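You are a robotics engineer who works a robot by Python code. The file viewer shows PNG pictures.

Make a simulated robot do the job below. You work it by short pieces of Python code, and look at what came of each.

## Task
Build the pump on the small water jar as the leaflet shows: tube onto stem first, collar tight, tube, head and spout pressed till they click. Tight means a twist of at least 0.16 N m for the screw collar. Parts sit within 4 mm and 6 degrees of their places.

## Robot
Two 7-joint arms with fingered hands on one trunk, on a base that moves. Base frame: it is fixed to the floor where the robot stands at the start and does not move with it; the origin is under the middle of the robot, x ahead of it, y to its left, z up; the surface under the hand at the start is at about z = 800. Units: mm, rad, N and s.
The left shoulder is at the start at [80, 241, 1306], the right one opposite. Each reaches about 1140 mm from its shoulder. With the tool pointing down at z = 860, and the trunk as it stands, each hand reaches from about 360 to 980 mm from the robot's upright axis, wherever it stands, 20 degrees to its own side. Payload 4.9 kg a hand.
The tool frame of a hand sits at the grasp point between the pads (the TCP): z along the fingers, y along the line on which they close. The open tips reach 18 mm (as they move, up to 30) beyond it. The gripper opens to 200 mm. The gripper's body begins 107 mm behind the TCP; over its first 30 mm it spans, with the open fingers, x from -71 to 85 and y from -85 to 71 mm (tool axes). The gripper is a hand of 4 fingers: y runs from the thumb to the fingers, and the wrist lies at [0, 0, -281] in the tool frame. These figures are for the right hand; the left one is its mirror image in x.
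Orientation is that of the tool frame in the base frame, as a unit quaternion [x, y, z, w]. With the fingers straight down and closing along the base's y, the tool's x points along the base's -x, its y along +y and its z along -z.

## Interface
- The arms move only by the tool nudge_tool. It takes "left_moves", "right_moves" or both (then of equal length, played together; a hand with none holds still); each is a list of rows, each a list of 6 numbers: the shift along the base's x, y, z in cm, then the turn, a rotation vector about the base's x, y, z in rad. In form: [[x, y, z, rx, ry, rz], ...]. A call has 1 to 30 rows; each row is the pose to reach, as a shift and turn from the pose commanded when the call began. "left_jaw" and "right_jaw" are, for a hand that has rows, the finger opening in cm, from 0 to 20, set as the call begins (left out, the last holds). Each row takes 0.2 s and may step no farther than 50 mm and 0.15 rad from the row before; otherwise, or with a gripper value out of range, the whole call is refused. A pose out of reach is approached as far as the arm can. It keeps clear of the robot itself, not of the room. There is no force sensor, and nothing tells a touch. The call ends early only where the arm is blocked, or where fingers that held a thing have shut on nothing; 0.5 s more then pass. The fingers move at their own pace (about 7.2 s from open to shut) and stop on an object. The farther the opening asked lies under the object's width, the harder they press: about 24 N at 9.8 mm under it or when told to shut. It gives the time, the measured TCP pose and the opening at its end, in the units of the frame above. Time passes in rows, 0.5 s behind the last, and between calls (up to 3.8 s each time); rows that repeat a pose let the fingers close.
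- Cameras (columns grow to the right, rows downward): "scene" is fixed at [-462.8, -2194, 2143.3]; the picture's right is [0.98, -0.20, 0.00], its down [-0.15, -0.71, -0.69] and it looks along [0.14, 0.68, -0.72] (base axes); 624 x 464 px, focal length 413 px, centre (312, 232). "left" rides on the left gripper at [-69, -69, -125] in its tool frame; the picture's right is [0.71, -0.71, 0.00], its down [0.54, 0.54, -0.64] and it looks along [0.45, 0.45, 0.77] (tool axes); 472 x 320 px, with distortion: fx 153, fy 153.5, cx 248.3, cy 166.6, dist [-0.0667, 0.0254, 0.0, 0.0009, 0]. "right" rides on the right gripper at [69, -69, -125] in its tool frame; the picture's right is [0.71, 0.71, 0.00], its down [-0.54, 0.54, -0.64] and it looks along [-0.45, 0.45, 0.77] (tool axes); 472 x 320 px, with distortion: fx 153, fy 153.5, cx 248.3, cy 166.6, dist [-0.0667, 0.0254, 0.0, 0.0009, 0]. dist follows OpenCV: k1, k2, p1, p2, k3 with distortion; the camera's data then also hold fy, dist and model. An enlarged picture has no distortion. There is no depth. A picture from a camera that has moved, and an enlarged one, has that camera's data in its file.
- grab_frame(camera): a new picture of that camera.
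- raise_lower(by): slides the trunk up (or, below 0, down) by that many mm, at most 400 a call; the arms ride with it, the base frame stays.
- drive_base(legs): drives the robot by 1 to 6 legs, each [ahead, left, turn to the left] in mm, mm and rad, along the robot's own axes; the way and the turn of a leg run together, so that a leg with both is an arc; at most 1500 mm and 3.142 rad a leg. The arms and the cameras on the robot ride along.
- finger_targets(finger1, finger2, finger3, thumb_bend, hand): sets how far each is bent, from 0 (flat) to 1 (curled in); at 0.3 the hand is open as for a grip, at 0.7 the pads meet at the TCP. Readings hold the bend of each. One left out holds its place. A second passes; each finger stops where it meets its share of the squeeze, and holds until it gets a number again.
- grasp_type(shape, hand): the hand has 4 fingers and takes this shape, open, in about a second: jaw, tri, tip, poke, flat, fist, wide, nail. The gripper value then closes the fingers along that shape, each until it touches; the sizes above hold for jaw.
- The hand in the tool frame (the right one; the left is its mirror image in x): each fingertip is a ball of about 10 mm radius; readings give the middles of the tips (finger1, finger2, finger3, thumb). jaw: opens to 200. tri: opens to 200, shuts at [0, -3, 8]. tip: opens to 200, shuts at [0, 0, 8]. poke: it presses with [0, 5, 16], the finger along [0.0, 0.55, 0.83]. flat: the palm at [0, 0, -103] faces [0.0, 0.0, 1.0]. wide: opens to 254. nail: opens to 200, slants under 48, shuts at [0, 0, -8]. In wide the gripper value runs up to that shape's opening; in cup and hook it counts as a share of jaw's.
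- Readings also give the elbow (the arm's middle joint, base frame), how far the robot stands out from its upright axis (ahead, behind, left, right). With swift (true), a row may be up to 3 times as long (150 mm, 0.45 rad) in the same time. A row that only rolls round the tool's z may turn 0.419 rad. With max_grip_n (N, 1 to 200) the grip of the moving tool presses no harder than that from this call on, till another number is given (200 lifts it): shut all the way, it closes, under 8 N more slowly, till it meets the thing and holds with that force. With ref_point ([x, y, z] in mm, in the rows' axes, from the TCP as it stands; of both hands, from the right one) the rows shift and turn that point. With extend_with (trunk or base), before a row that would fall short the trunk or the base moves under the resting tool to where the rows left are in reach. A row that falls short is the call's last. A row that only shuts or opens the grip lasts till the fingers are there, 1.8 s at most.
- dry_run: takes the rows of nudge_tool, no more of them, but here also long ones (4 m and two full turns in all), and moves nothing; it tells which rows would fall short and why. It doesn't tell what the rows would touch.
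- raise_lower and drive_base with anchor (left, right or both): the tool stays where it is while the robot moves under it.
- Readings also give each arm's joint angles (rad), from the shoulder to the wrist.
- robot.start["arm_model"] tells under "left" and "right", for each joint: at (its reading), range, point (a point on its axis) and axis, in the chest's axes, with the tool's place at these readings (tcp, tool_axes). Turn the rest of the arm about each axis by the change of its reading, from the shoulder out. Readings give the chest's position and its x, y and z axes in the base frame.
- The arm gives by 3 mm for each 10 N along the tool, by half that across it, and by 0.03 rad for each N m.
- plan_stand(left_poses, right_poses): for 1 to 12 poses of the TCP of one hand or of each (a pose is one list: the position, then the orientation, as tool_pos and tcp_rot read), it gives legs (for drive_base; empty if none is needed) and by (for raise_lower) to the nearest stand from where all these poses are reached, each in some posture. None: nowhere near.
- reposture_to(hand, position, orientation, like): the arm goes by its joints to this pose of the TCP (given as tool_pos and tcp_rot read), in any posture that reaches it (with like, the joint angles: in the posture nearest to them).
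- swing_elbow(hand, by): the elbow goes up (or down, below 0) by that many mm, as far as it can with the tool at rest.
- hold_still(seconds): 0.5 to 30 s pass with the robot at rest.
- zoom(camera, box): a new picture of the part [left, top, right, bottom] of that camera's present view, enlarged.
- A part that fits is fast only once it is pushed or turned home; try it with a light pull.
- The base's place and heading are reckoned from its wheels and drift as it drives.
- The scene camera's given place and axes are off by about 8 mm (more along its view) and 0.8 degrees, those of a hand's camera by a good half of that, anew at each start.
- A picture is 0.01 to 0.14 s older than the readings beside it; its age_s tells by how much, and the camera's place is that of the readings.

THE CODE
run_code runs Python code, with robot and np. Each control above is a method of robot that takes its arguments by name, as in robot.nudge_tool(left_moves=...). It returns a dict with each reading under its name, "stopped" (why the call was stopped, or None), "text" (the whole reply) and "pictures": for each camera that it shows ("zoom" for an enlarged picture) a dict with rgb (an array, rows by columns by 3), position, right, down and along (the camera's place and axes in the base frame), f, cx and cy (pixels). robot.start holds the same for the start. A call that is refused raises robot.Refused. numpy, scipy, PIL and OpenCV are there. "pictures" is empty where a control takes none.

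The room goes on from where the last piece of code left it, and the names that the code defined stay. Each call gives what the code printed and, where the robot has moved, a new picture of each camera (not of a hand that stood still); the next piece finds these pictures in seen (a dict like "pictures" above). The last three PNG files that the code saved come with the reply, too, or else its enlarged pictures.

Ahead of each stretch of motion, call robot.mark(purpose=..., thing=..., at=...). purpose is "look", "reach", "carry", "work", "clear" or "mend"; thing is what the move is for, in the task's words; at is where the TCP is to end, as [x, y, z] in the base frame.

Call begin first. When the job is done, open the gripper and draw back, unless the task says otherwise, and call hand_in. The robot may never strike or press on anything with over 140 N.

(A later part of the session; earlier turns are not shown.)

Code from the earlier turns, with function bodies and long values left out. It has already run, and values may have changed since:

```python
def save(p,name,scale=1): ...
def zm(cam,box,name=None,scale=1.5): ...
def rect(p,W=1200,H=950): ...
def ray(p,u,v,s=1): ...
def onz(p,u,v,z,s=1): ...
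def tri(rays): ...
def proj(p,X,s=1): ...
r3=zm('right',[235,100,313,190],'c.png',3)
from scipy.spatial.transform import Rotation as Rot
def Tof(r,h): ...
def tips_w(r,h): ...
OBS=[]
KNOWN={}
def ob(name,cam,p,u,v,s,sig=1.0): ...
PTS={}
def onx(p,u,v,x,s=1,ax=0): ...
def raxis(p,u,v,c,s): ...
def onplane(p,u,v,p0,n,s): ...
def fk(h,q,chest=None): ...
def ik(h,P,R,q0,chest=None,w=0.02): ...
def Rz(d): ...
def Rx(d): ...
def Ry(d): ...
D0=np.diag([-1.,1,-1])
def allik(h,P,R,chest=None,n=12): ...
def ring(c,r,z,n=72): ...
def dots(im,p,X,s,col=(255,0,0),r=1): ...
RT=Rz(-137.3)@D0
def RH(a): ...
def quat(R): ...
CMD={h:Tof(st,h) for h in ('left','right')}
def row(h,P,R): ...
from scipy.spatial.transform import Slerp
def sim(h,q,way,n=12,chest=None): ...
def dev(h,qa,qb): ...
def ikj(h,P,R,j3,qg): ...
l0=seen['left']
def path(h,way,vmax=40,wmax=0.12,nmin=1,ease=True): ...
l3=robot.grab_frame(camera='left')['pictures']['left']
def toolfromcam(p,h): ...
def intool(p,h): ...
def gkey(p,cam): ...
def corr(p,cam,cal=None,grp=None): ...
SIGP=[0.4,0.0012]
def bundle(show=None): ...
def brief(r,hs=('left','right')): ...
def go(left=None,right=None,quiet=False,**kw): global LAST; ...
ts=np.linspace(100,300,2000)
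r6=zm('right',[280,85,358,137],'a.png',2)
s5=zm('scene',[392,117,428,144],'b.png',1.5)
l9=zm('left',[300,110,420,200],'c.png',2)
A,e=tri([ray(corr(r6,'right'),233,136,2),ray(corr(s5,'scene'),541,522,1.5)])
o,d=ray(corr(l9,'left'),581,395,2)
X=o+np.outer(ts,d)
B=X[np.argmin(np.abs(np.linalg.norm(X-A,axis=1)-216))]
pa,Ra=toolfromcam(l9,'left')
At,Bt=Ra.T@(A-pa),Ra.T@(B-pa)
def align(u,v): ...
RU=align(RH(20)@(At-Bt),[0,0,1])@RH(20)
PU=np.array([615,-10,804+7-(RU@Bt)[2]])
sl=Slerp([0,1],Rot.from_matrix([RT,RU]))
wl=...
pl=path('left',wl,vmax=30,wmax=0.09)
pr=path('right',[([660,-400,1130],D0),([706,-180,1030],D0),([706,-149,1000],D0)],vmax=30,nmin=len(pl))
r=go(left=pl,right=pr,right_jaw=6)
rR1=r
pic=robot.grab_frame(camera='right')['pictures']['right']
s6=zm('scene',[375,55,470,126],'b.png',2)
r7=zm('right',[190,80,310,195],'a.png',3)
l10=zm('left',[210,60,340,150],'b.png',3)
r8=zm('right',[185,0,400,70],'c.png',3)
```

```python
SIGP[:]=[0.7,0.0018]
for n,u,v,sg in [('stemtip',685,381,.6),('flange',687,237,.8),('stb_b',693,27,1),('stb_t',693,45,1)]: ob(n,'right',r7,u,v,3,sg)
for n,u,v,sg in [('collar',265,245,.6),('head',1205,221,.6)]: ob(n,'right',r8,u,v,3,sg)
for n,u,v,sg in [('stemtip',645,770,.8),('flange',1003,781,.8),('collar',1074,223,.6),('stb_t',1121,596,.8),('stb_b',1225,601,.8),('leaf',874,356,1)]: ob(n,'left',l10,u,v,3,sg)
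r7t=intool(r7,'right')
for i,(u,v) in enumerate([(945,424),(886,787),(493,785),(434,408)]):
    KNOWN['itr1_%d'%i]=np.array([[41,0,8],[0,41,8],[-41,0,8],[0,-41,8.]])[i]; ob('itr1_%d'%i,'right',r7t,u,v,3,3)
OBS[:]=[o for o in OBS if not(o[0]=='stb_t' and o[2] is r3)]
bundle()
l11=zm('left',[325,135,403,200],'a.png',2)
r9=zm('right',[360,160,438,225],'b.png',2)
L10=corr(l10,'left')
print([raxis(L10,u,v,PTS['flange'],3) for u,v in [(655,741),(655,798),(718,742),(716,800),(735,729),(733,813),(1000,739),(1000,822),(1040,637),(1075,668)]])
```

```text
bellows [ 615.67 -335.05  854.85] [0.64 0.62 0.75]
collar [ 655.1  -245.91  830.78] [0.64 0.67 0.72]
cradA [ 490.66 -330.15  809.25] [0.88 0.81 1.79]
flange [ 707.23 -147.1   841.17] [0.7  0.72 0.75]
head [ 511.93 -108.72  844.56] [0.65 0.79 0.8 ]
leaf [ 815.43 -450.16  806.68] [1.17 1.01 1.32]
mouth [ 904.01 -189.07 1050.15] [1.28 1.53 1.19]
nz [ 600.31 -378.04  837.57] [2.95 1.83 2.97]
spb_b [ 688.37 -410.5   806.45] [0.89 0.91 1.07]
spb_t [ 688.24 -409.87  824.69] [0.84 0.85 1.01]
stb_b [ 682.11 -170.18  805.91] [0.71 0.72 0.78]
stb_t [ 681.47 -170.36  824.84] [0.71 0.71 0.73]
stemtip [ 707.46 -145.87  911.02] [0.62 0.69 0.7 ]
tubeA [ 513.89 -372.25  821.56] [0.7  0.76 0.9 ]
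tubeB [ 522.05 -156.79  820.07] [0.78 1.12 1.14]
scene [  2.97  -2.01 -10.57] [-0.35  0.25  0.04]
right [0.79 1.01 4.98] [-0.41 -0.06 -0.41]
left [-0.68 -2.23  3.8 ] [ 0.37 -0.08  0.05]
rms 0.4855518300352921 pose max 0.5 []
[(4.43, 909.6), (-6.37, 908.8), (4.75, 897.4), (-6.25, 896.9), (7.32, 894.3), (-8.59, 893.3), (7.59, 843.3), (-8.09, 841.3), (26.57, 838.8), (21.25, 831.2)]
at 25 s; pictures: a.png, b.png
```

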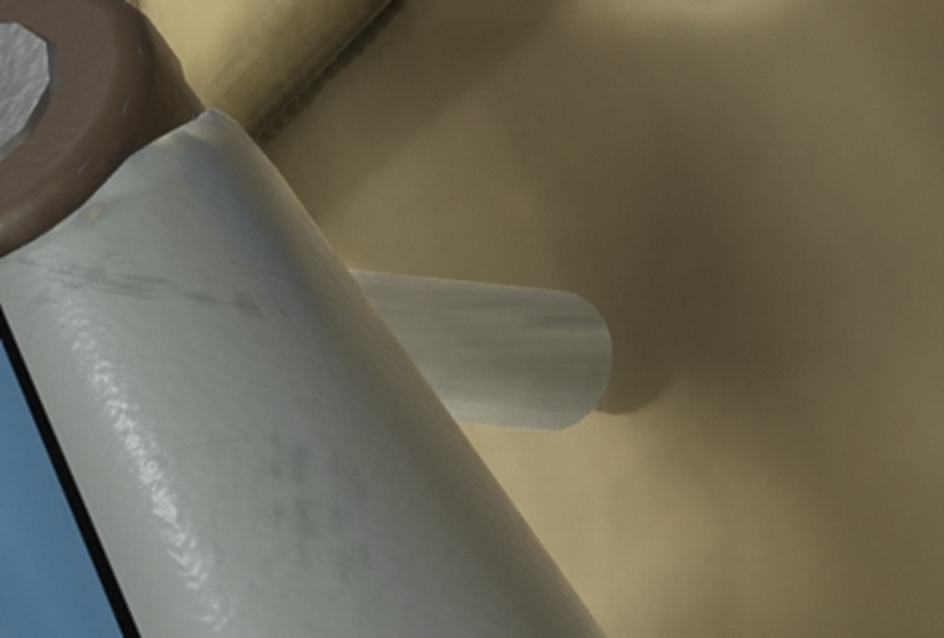

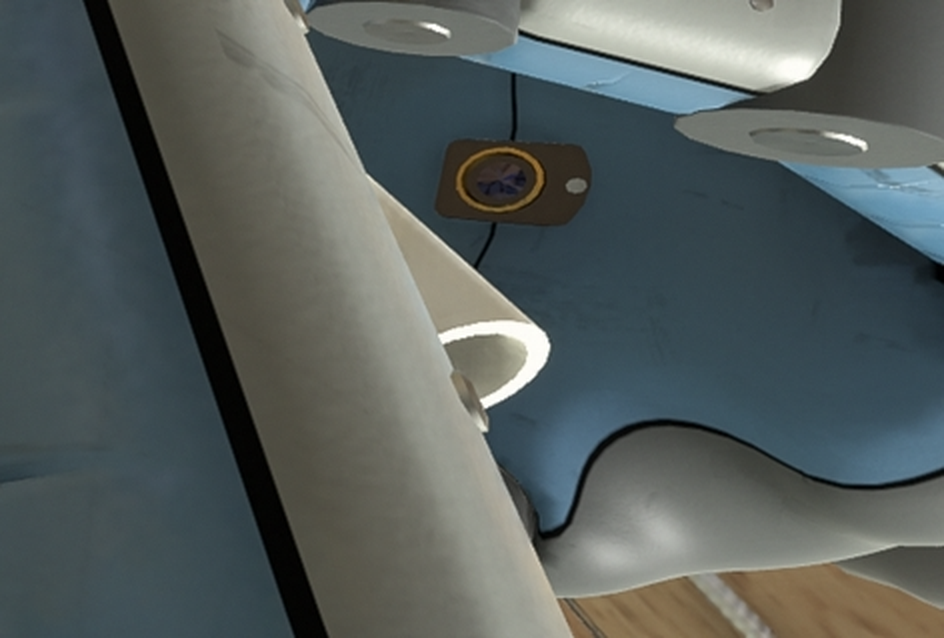

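```python
robot.mark(purpose='reach',thing='stem',at=[709,-147,861])
r=go(right=path('right',[([709.8,-147.2,940],D0),([709.8,-147.2,861.5],D0)],vmax=24),right_jaw=3.6)
rR2=r
r10=zm('right',[190,110,310,230],'a.png',3)
l12=zm('left',[250,95,340,160],'b.png',3)
for n in ['stemtip','flange']: print(n,proj(corr(r10,'right'),PTS[n],3),proj(corr(l12,'left'),PTS[n],3))
```

```text
t 27.1 stopped None
right cmd [ 709.8 -147.2  861.5] read err [-2.1  0.7 -0.6] rot [0.   0.11 0.  ] open 37.1 tips [[26.7, -0.2, 7.8], [0.1, 27.6, 8.1], [-27.1, -0.1, 8.2], [-0.7, -28.0, 8.0]] q [0.642, 1.374, -1.73, 1.627, 1.361, -1.426, -0.557] elbow [451.6, -469.3, 1214.2]
   cam err [-1.89  0.67  1.12] rot [-0.02  0.13 -0.07]
stemtip [694.82 694.68] [334.69 548.26]
flange [691.88 292.83] [838.4  562.23]
at 27 s; pictures: scene, right, a.png, b.png
```

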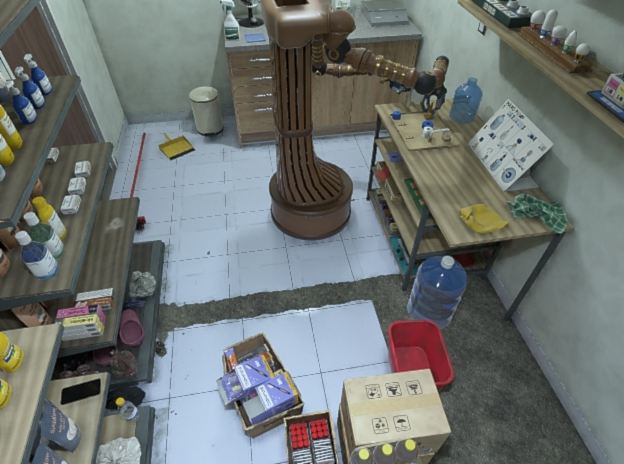

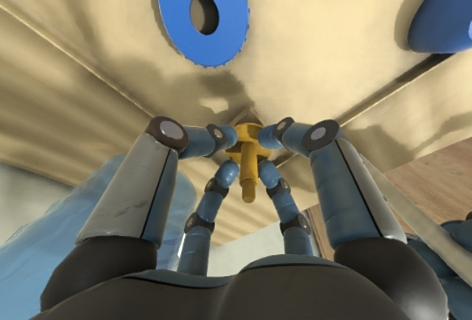

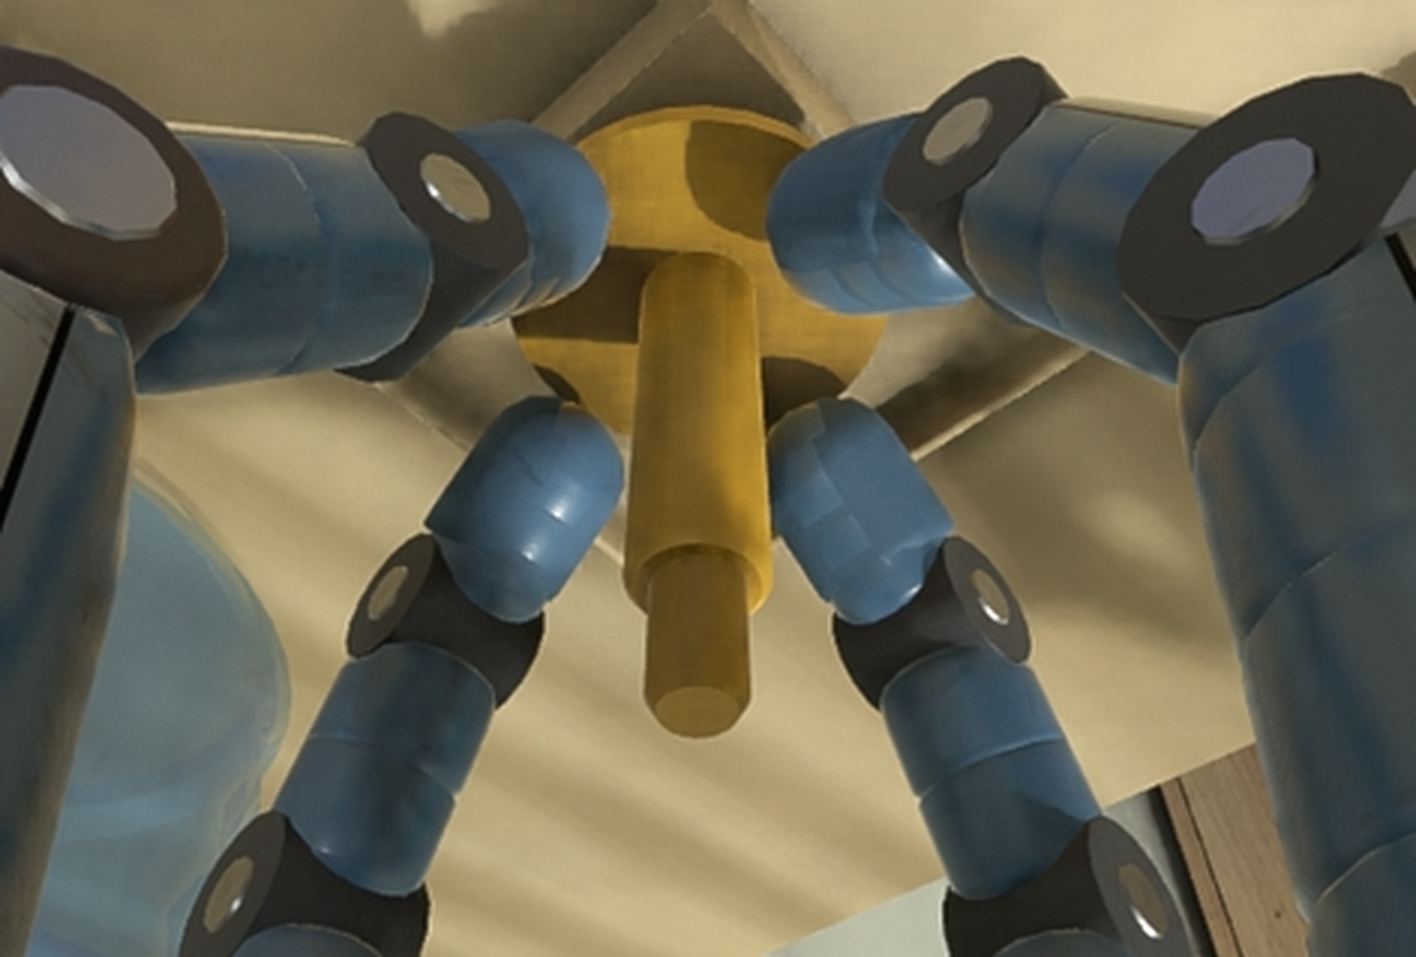

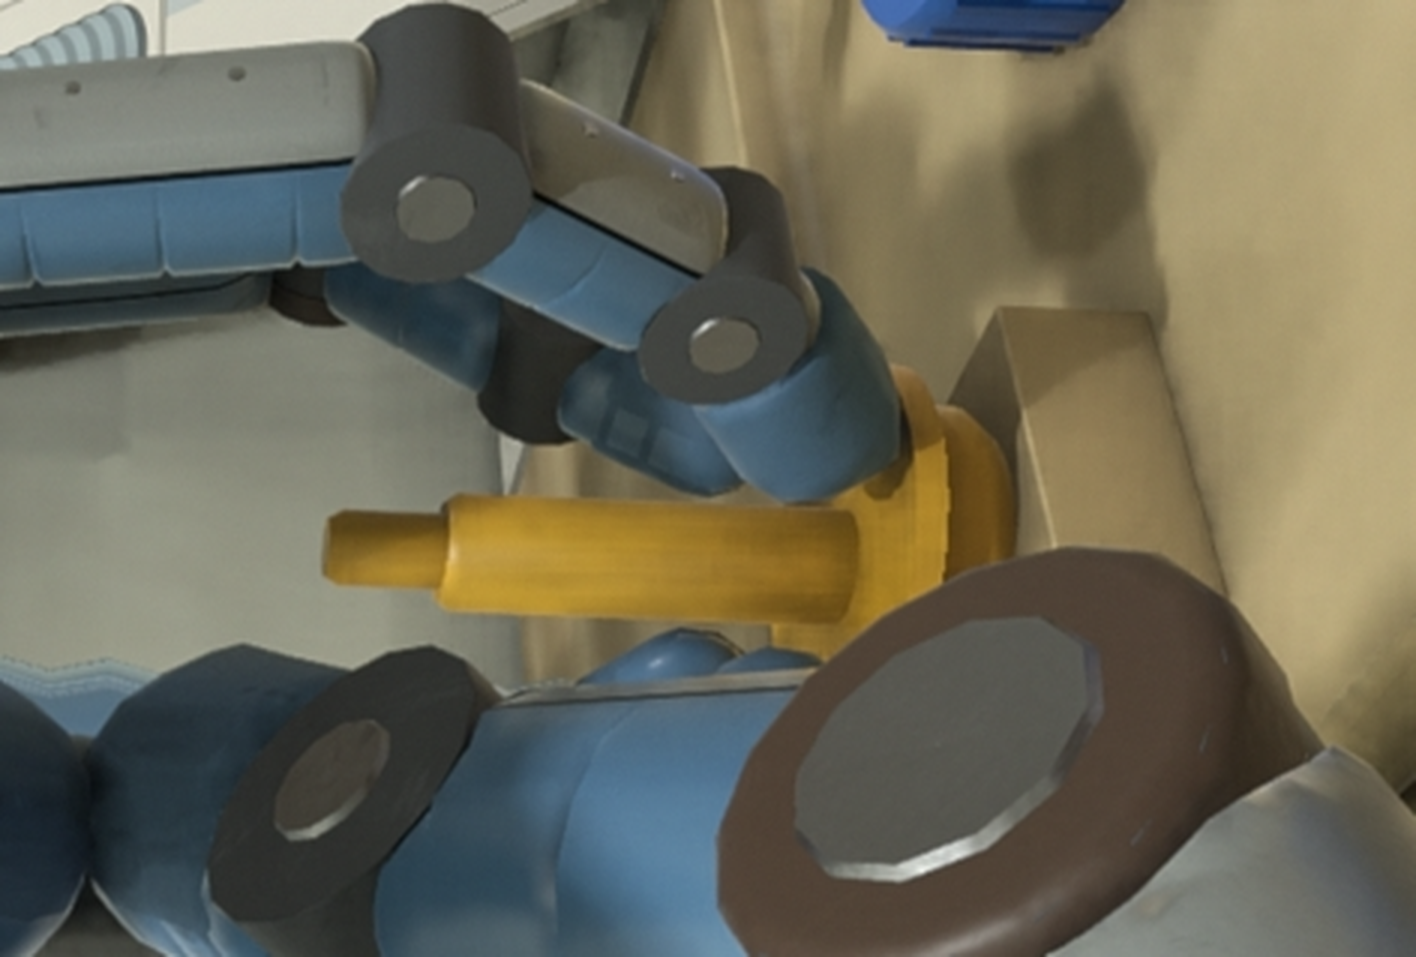

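```python
ob('stemtip','right',r10,696,712,3,.6);ob('flange','right',r10,699,301,3,1)
robot.mark(purpose='reach',thing='stem',at=[709,-147,861])
r=go(right=[CMD['right']]*2,right_jaw=0,max_grip_n=18)
r11=zm('right',[190,110,310,230],'a.png',2)
robot.mark(purpose='carry',thing='stem',at=[620,-18,1095])
r=go(right=path('right',[([709.8,-147.2,900],D0)],vmax=12))
rR3=r
r12=zm('right',[190,110,310,230],'b.png',3)
l13=zm('left',[235,100,325,160],'c.png',3)
```

```text
t 29.2 stopped None
right cmd [ 709.8 -147.2  861.5] read err [-2.   0.6 -0.6] rot [0.   0.11 0.  ] open 10.5 tips [[16.6, -0.3, 7.3], [0.6, 16.2, 8.4], [-13.7, -0.2, 8.0], [0.3, -13.9, 8.4]] q [0.644, 1.375, -1.73, 1.627, 1.361, -1.426, -0.557] elbow [455.4, -469.9, 1214.5]
   cam err [-1.81  0.56  1.16] rot [-0.02  0.09 -0.08]
t 30.9 stopped None
right cmd [ 709.8 -147.2  900. ] read err [-1.6  0.4  0.3] rot [0.   0.11 0.  ] open 10.3 tips [[16.6, -0.3, 7.3], [0.6, 16.2, 8.4], [-13.7, -0.2, 8.0], [0.3, -13.9, 8.4]] q [0.651, 1.421, -1.691, 1.658, 1.407, -1.463, -0.546] elbow [457.8, -476.7, 1235.3]
   cam err [-1.71 -1.    1.69] rot [ 0.05  0.06 -0.01]
at 31 s; pictures: scene, right, a.png, b.png, c.png
```

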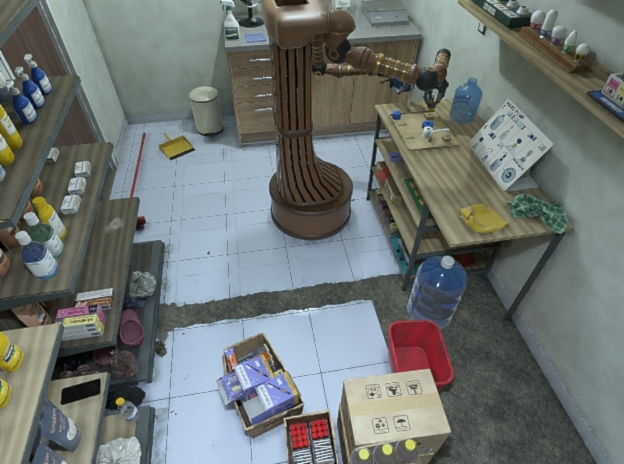

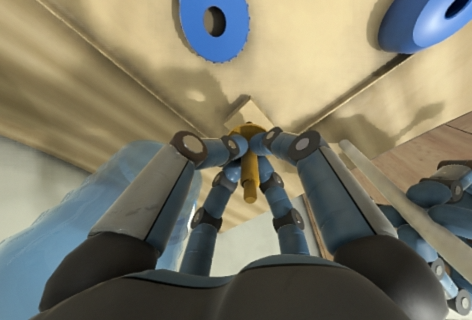

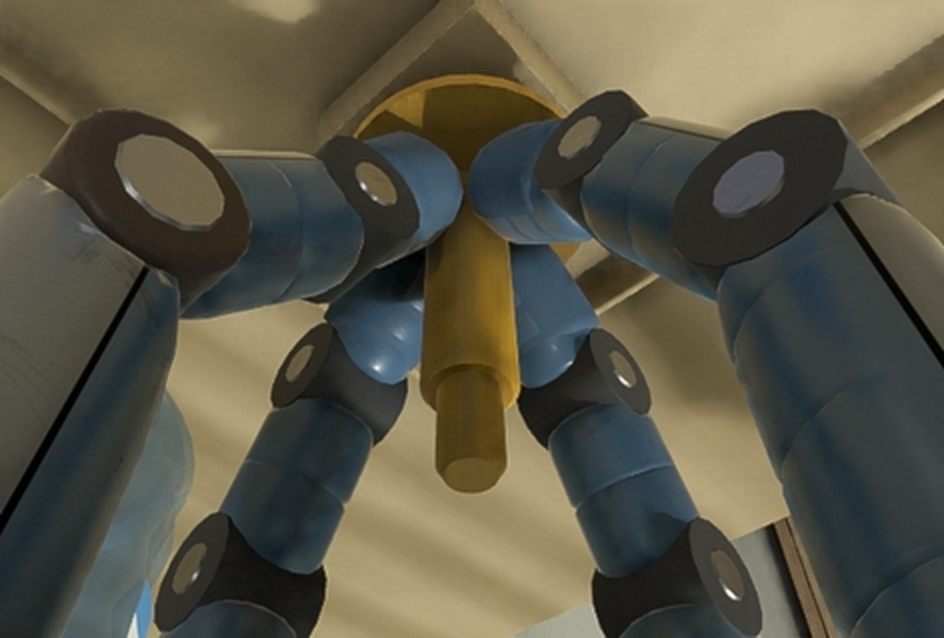

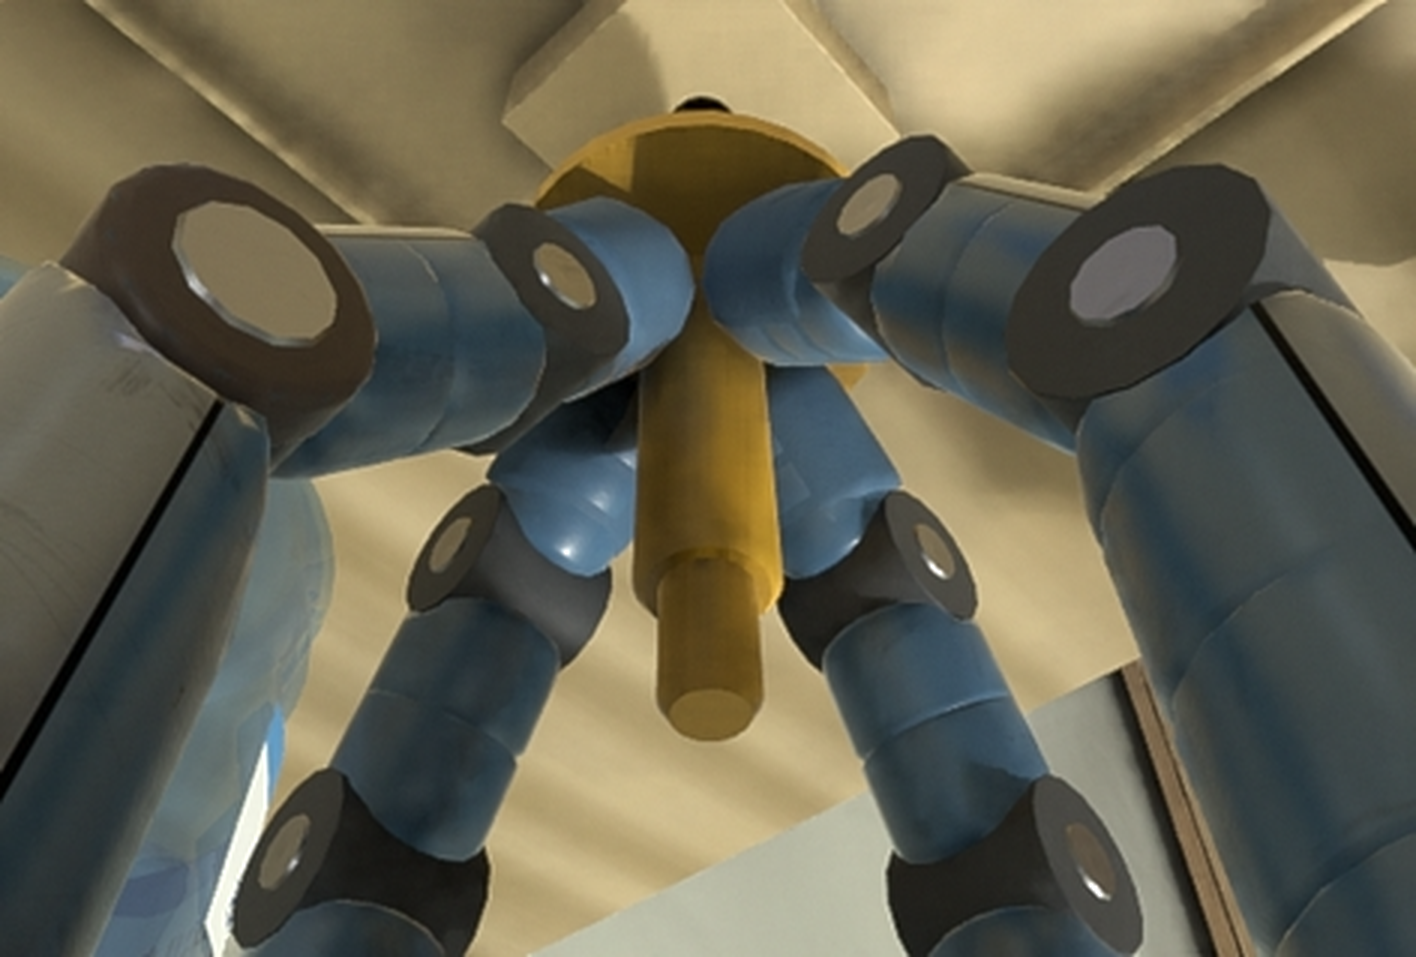

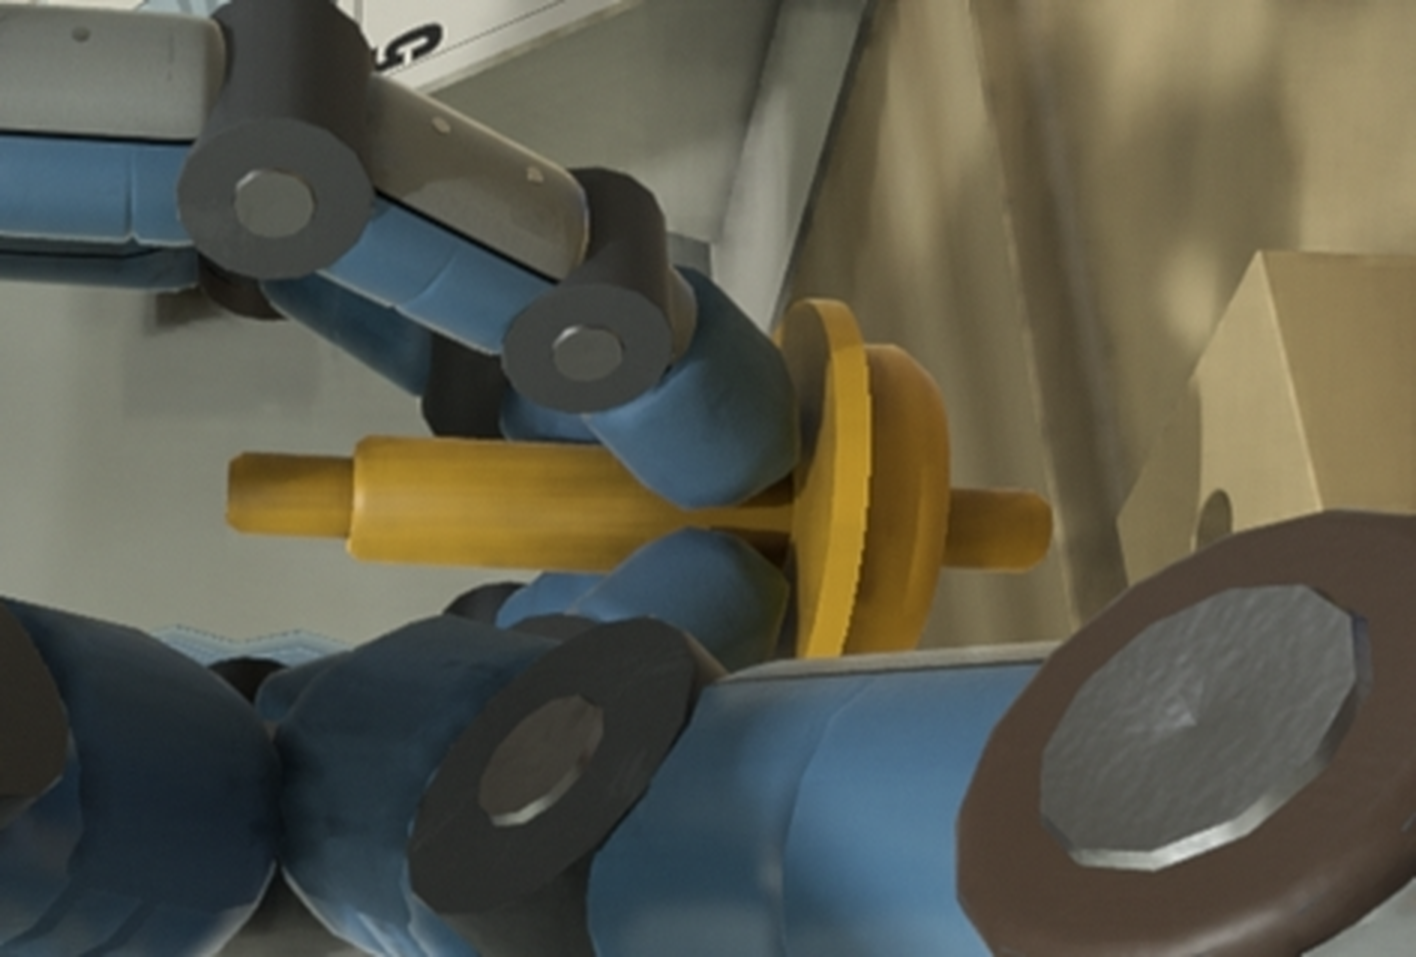

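```python
L13=corr(l13,'left')
cs=PTS['flange']+[-0.3,0.8,0]
print([raxis(L13,u,v,cs,3) for u,v in [(228,492),(800,300),(835,303),(885,345),(955,488),(950,568),(1035,490),(1030,573),(1045,532)]])
print('table corner',tri([ray(corr(s6,'scene'),3,655,2),ray(corr(l3,'left'),1322,133,3),ray(corr(pic,'right'),1286,250,3)]))
print('back corner',tri([ray(corr(l0,'left'),657,273,3),ray(corr(pic,'right'),668,622,3)]))
print('tube bottom',tri([ray(corr(s6,'scene'),437,680,2),ray(corr(l11,'left'),560,361,2)]))
print('tube top',onz(corr(r9,'right'),472,368,1027,2))
```

```text
[(-0.06, 951.9), (26.39, 881.4), (26.21, 877.0), (21.45, 870.0), (4.36, 858.9), (-5.67, 858.4), (4.54, 848.7), (-5.86, 848.0), (-0.64, 846.7)]
table corner (array([435.09,  73.17, 798.81]), [0.3, 0.5, 0.2])
back corner (array([1036.91,   55.08,  793.9 ]), [1.1, 1.1])
tube bottom (array([623.54, -14.4 , 812.56]), [0.3, 0.3])
tube top [ 613.43  -21.8  1027.  ]
at 31 s; pictures: none, as the robot has not moved
```

```python
ob('tcorner','scene',s6,3,655,2,1);ob('tcorner','left',l3,1322,133,3,.6);ob('tcorner','right',pic,1286,250,3,.6)
robot.mark(purpose='carry',thing='stem',at=[620,-18,1075])
pr=path('right',[([700,-132,1010],D0),([670,-90,1095],D0),([619,-20,1112],D0)],vmax=30)
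PU2=PU+[0,0,-8]
pl=path('left',[(PU2,RU)],nmin=len(pr))
r=go(left=pl,right=pr)
rR4=r
r13=zm('right',[209,85,287,137],'a.png',3)
l14=zm('left',[60,110,200,205],'b.png',3)
s7=zm('scene',[375,52,470,123],'c.png',2)
```

```text
t 33.8 stopped None
left cmd [615.   -10.   940.36] read err [ 1.2   0.4  -0.16] rot [ 0.09 -0.07 -0.29] open 24.9 tips [[-13.2, -4.6, 4.6], [1.0, 16.2, 5.0], [15.3, 5.1, 3.9], [-0.3, -18.5, 5.4]] q [1.449, 0.487, -1.834, 1.881, 1.925, -0.733, -0.565] elbow [146.4, 433.1, 907.2]
   cam err [ 0.62 -0.18  0.31] rot [ 0.04 -0.09 -0.09]
right cmd [ 619.  -20. 1112.] read err [-2.1  1.3  0.8] rot [-0.11  0.    0.  ] open 10.4 tips [[16.6, -0.3, 7.3], [0.5, 14.5, 8.3], [-13.8, -0.1, 7.5], [0.3, -13.9, 8.4]] q [0.489, 1.662, -1.445, 1.855, 1.689, -1.667, -0.194] elbow [494.3, -414.1, 1355.3]
   cam err [-2.26  0.56  1.13] rot [-0.18  0.05  0.04]
at 34 s; pictures: scene, right, left, a.png, b.png, c.png
```

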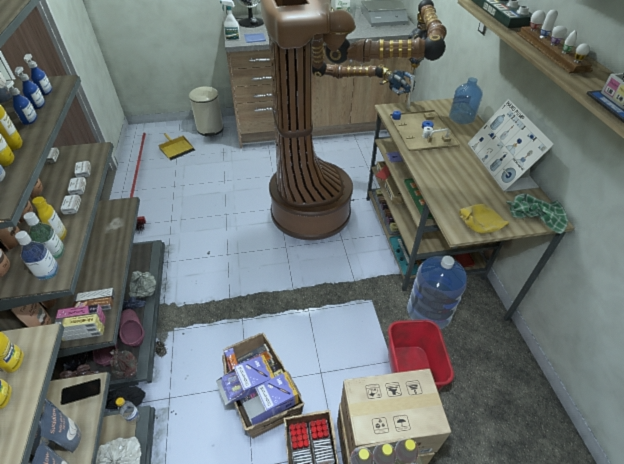

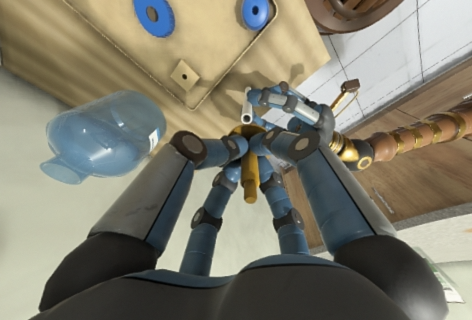

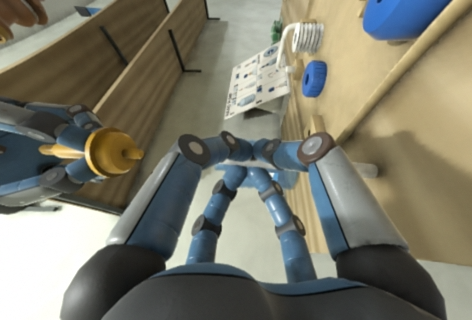

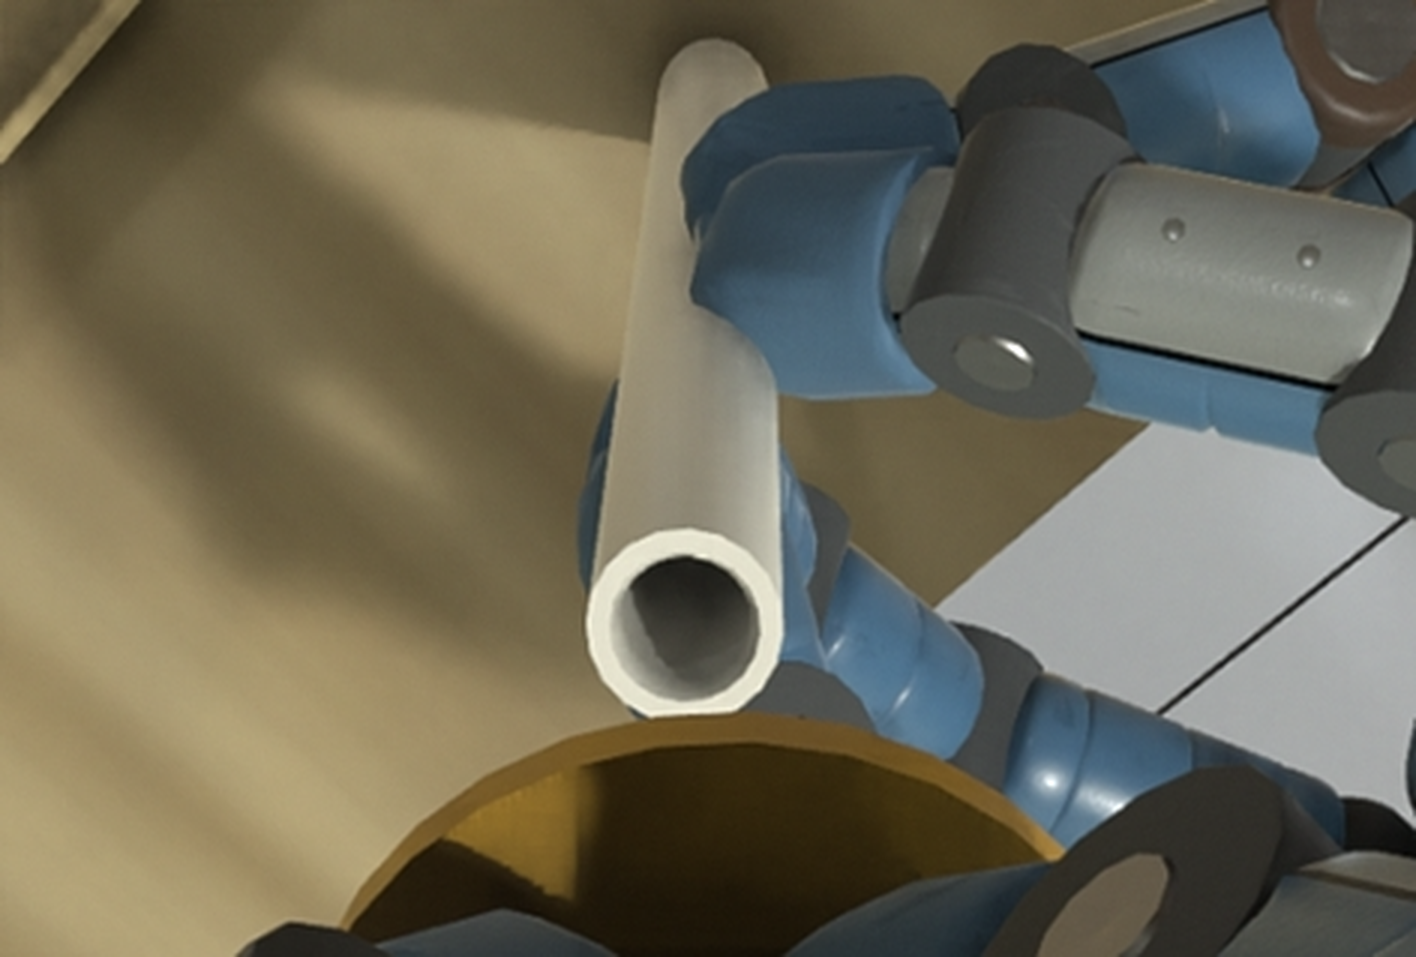

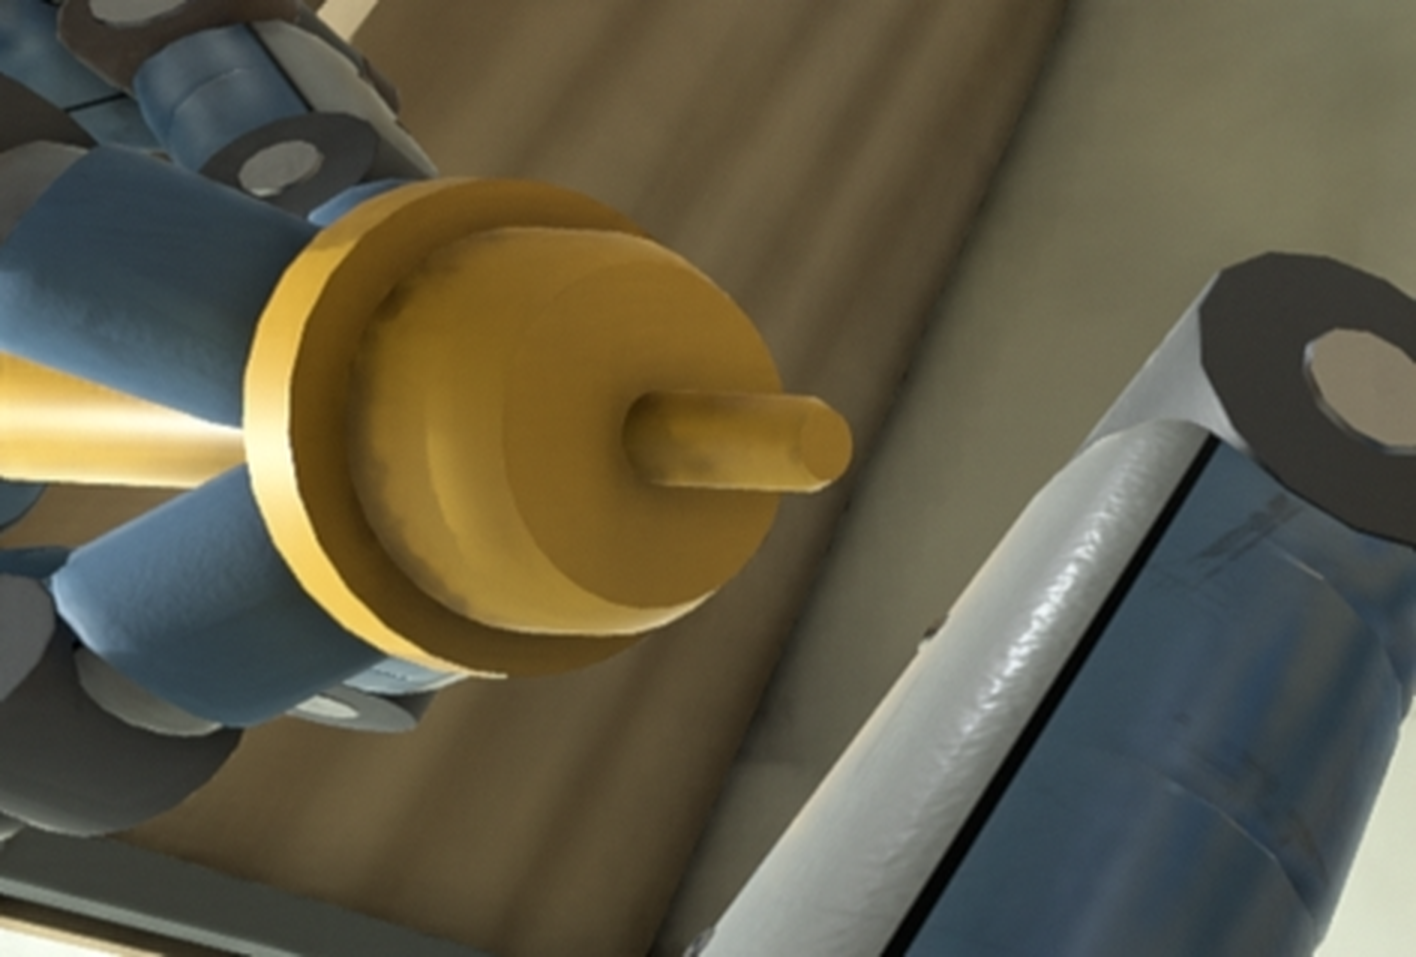

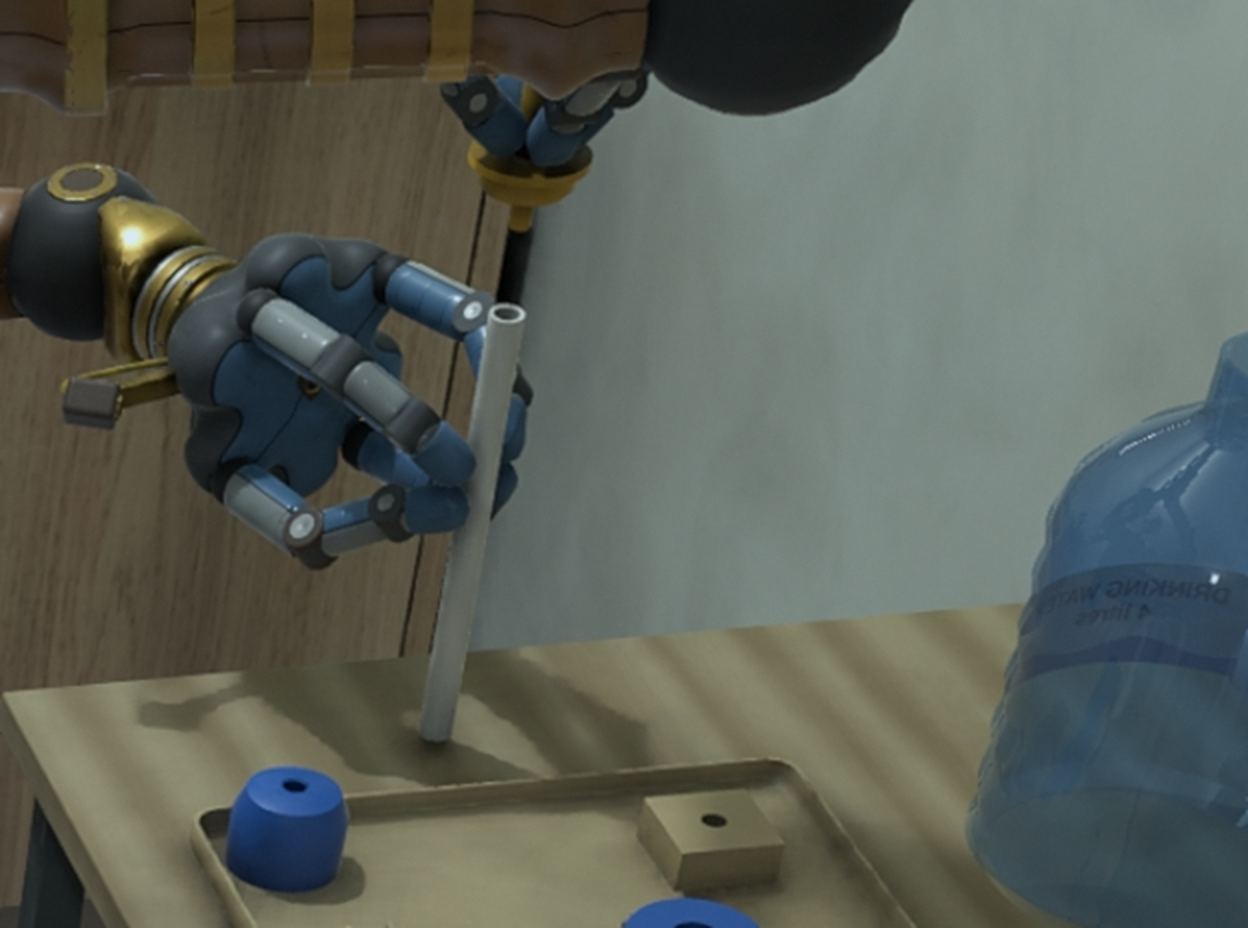

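```python
s8=zm('scene',[398,58,430,82],'a.png',2)
l15=zm('left',[20,120,130,190],'b.png',2)
l16=zm('left',[215,135,400,200],'c.png',3)
r14=zm('right',[209,160,287,212])
r15=zm('right',[25,80,180,195])
r16=zm('right',[125,0,340,95])
l17=zm('left',[270,15,345,110])
```

```text
at 34 s; pictures: a.png, b.png, c.png
```

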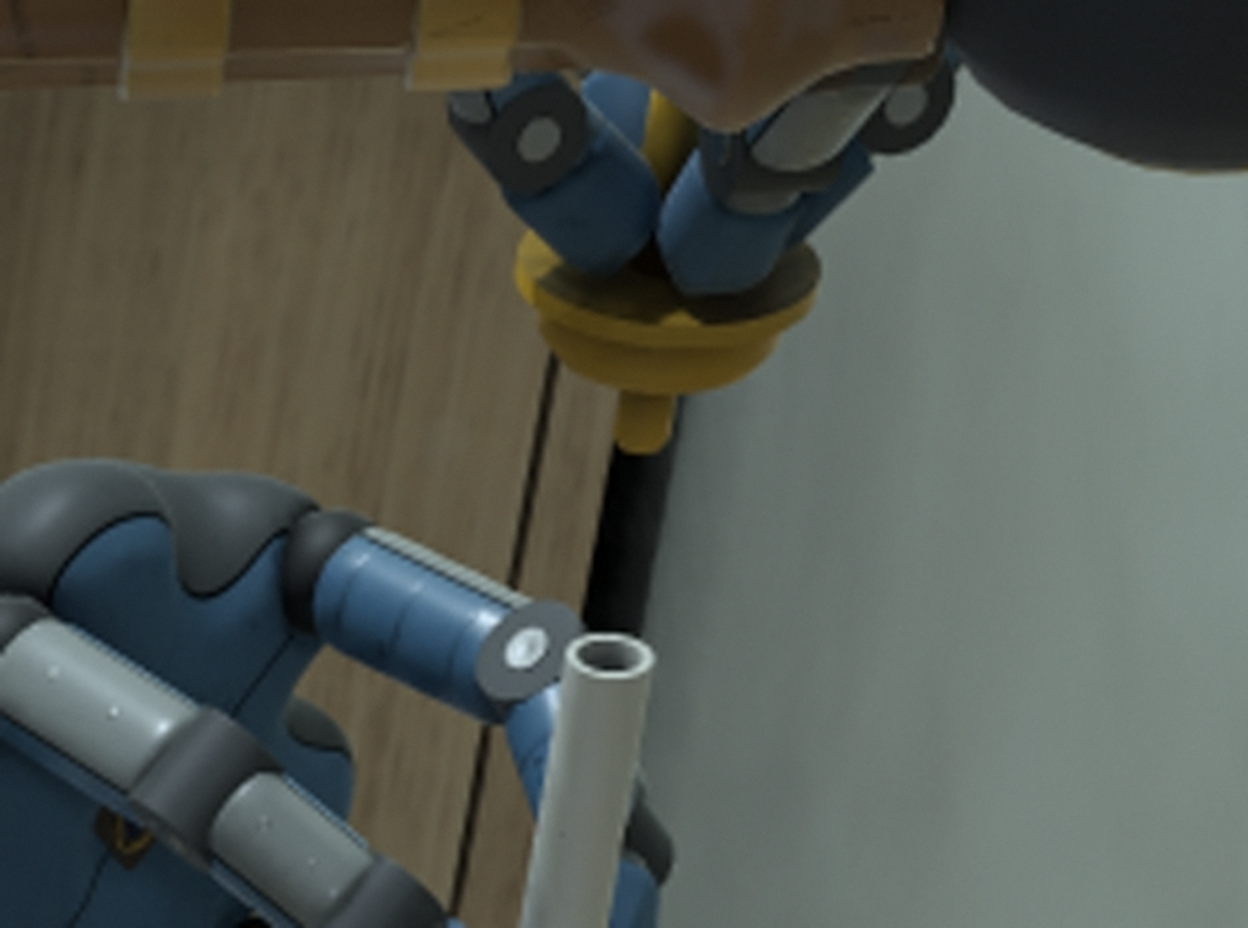

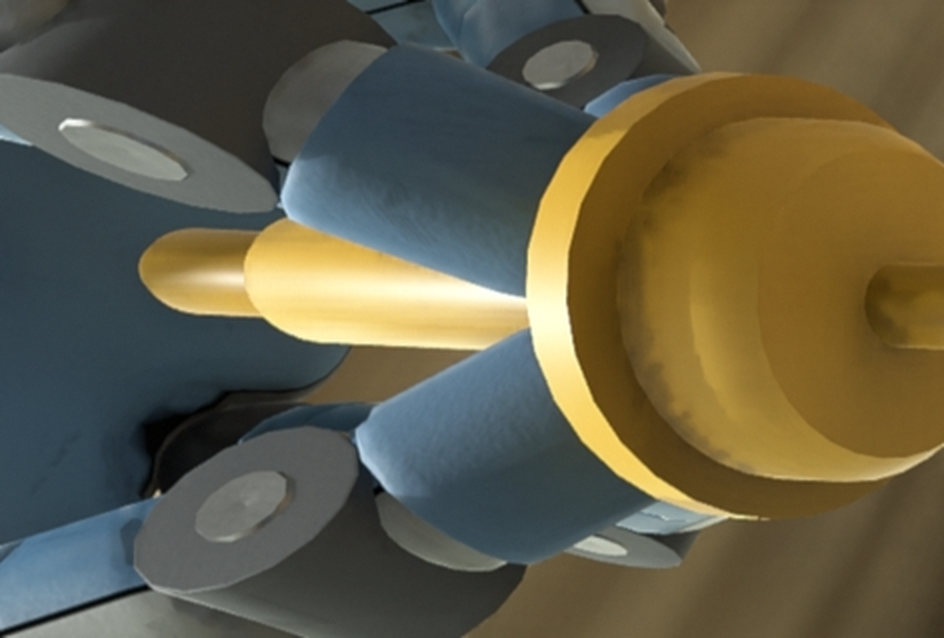

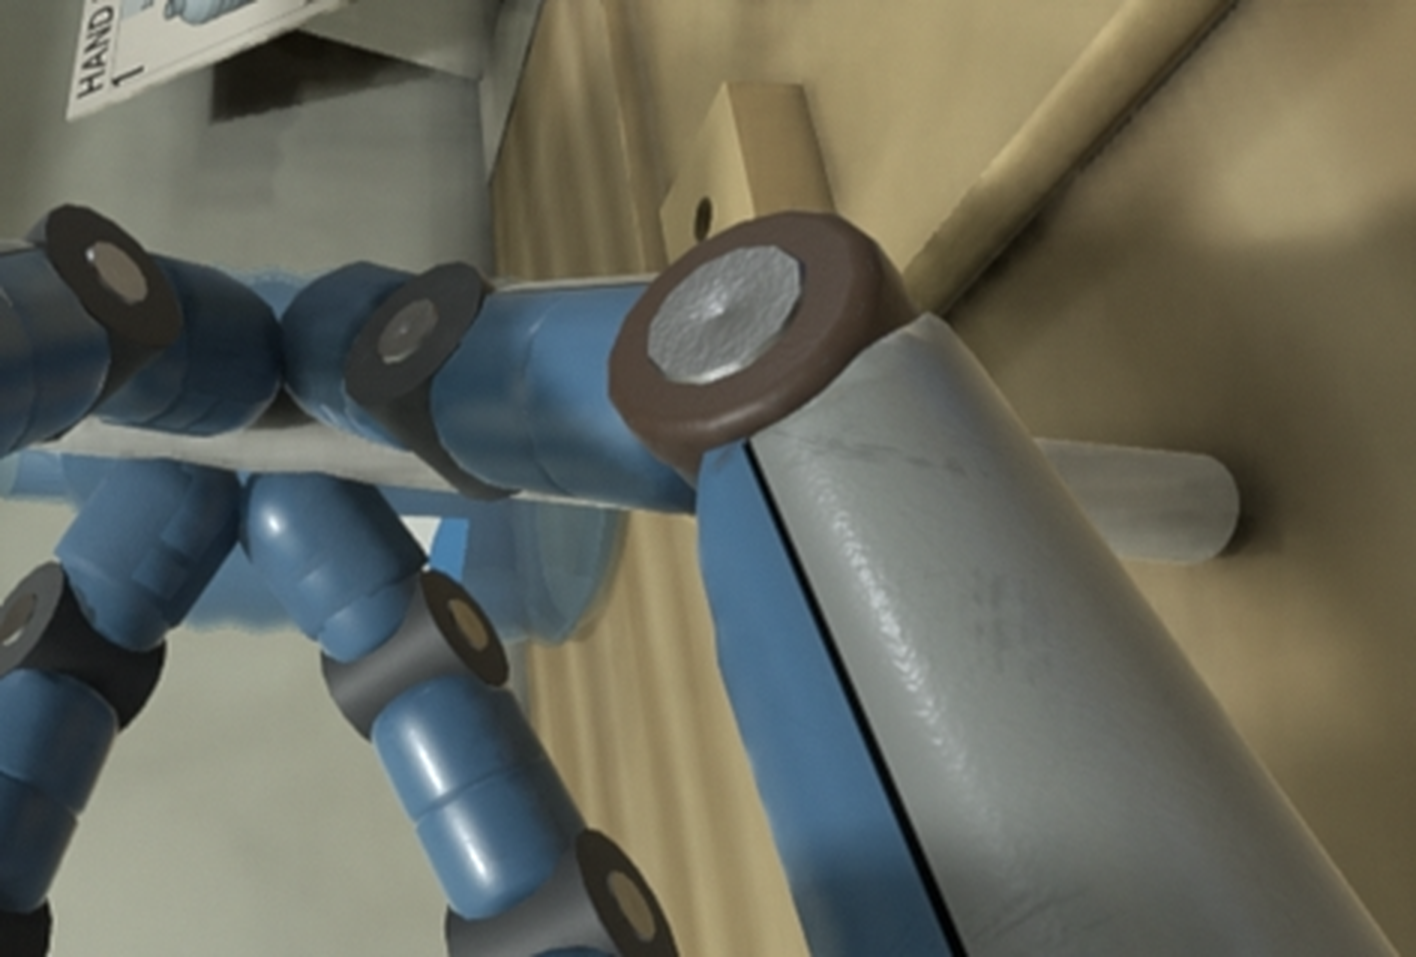

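```python
save(np.hstack([r14['rgb'],l17['rgb']]),'a.png',1.5);save(r15,'b.png',3);save(r16,'c.png',3)
print(r14['rgb'].shape)
```

```text
(319, 472, 3)
at 34 s; pictures: a.png, b.png, c.png
```

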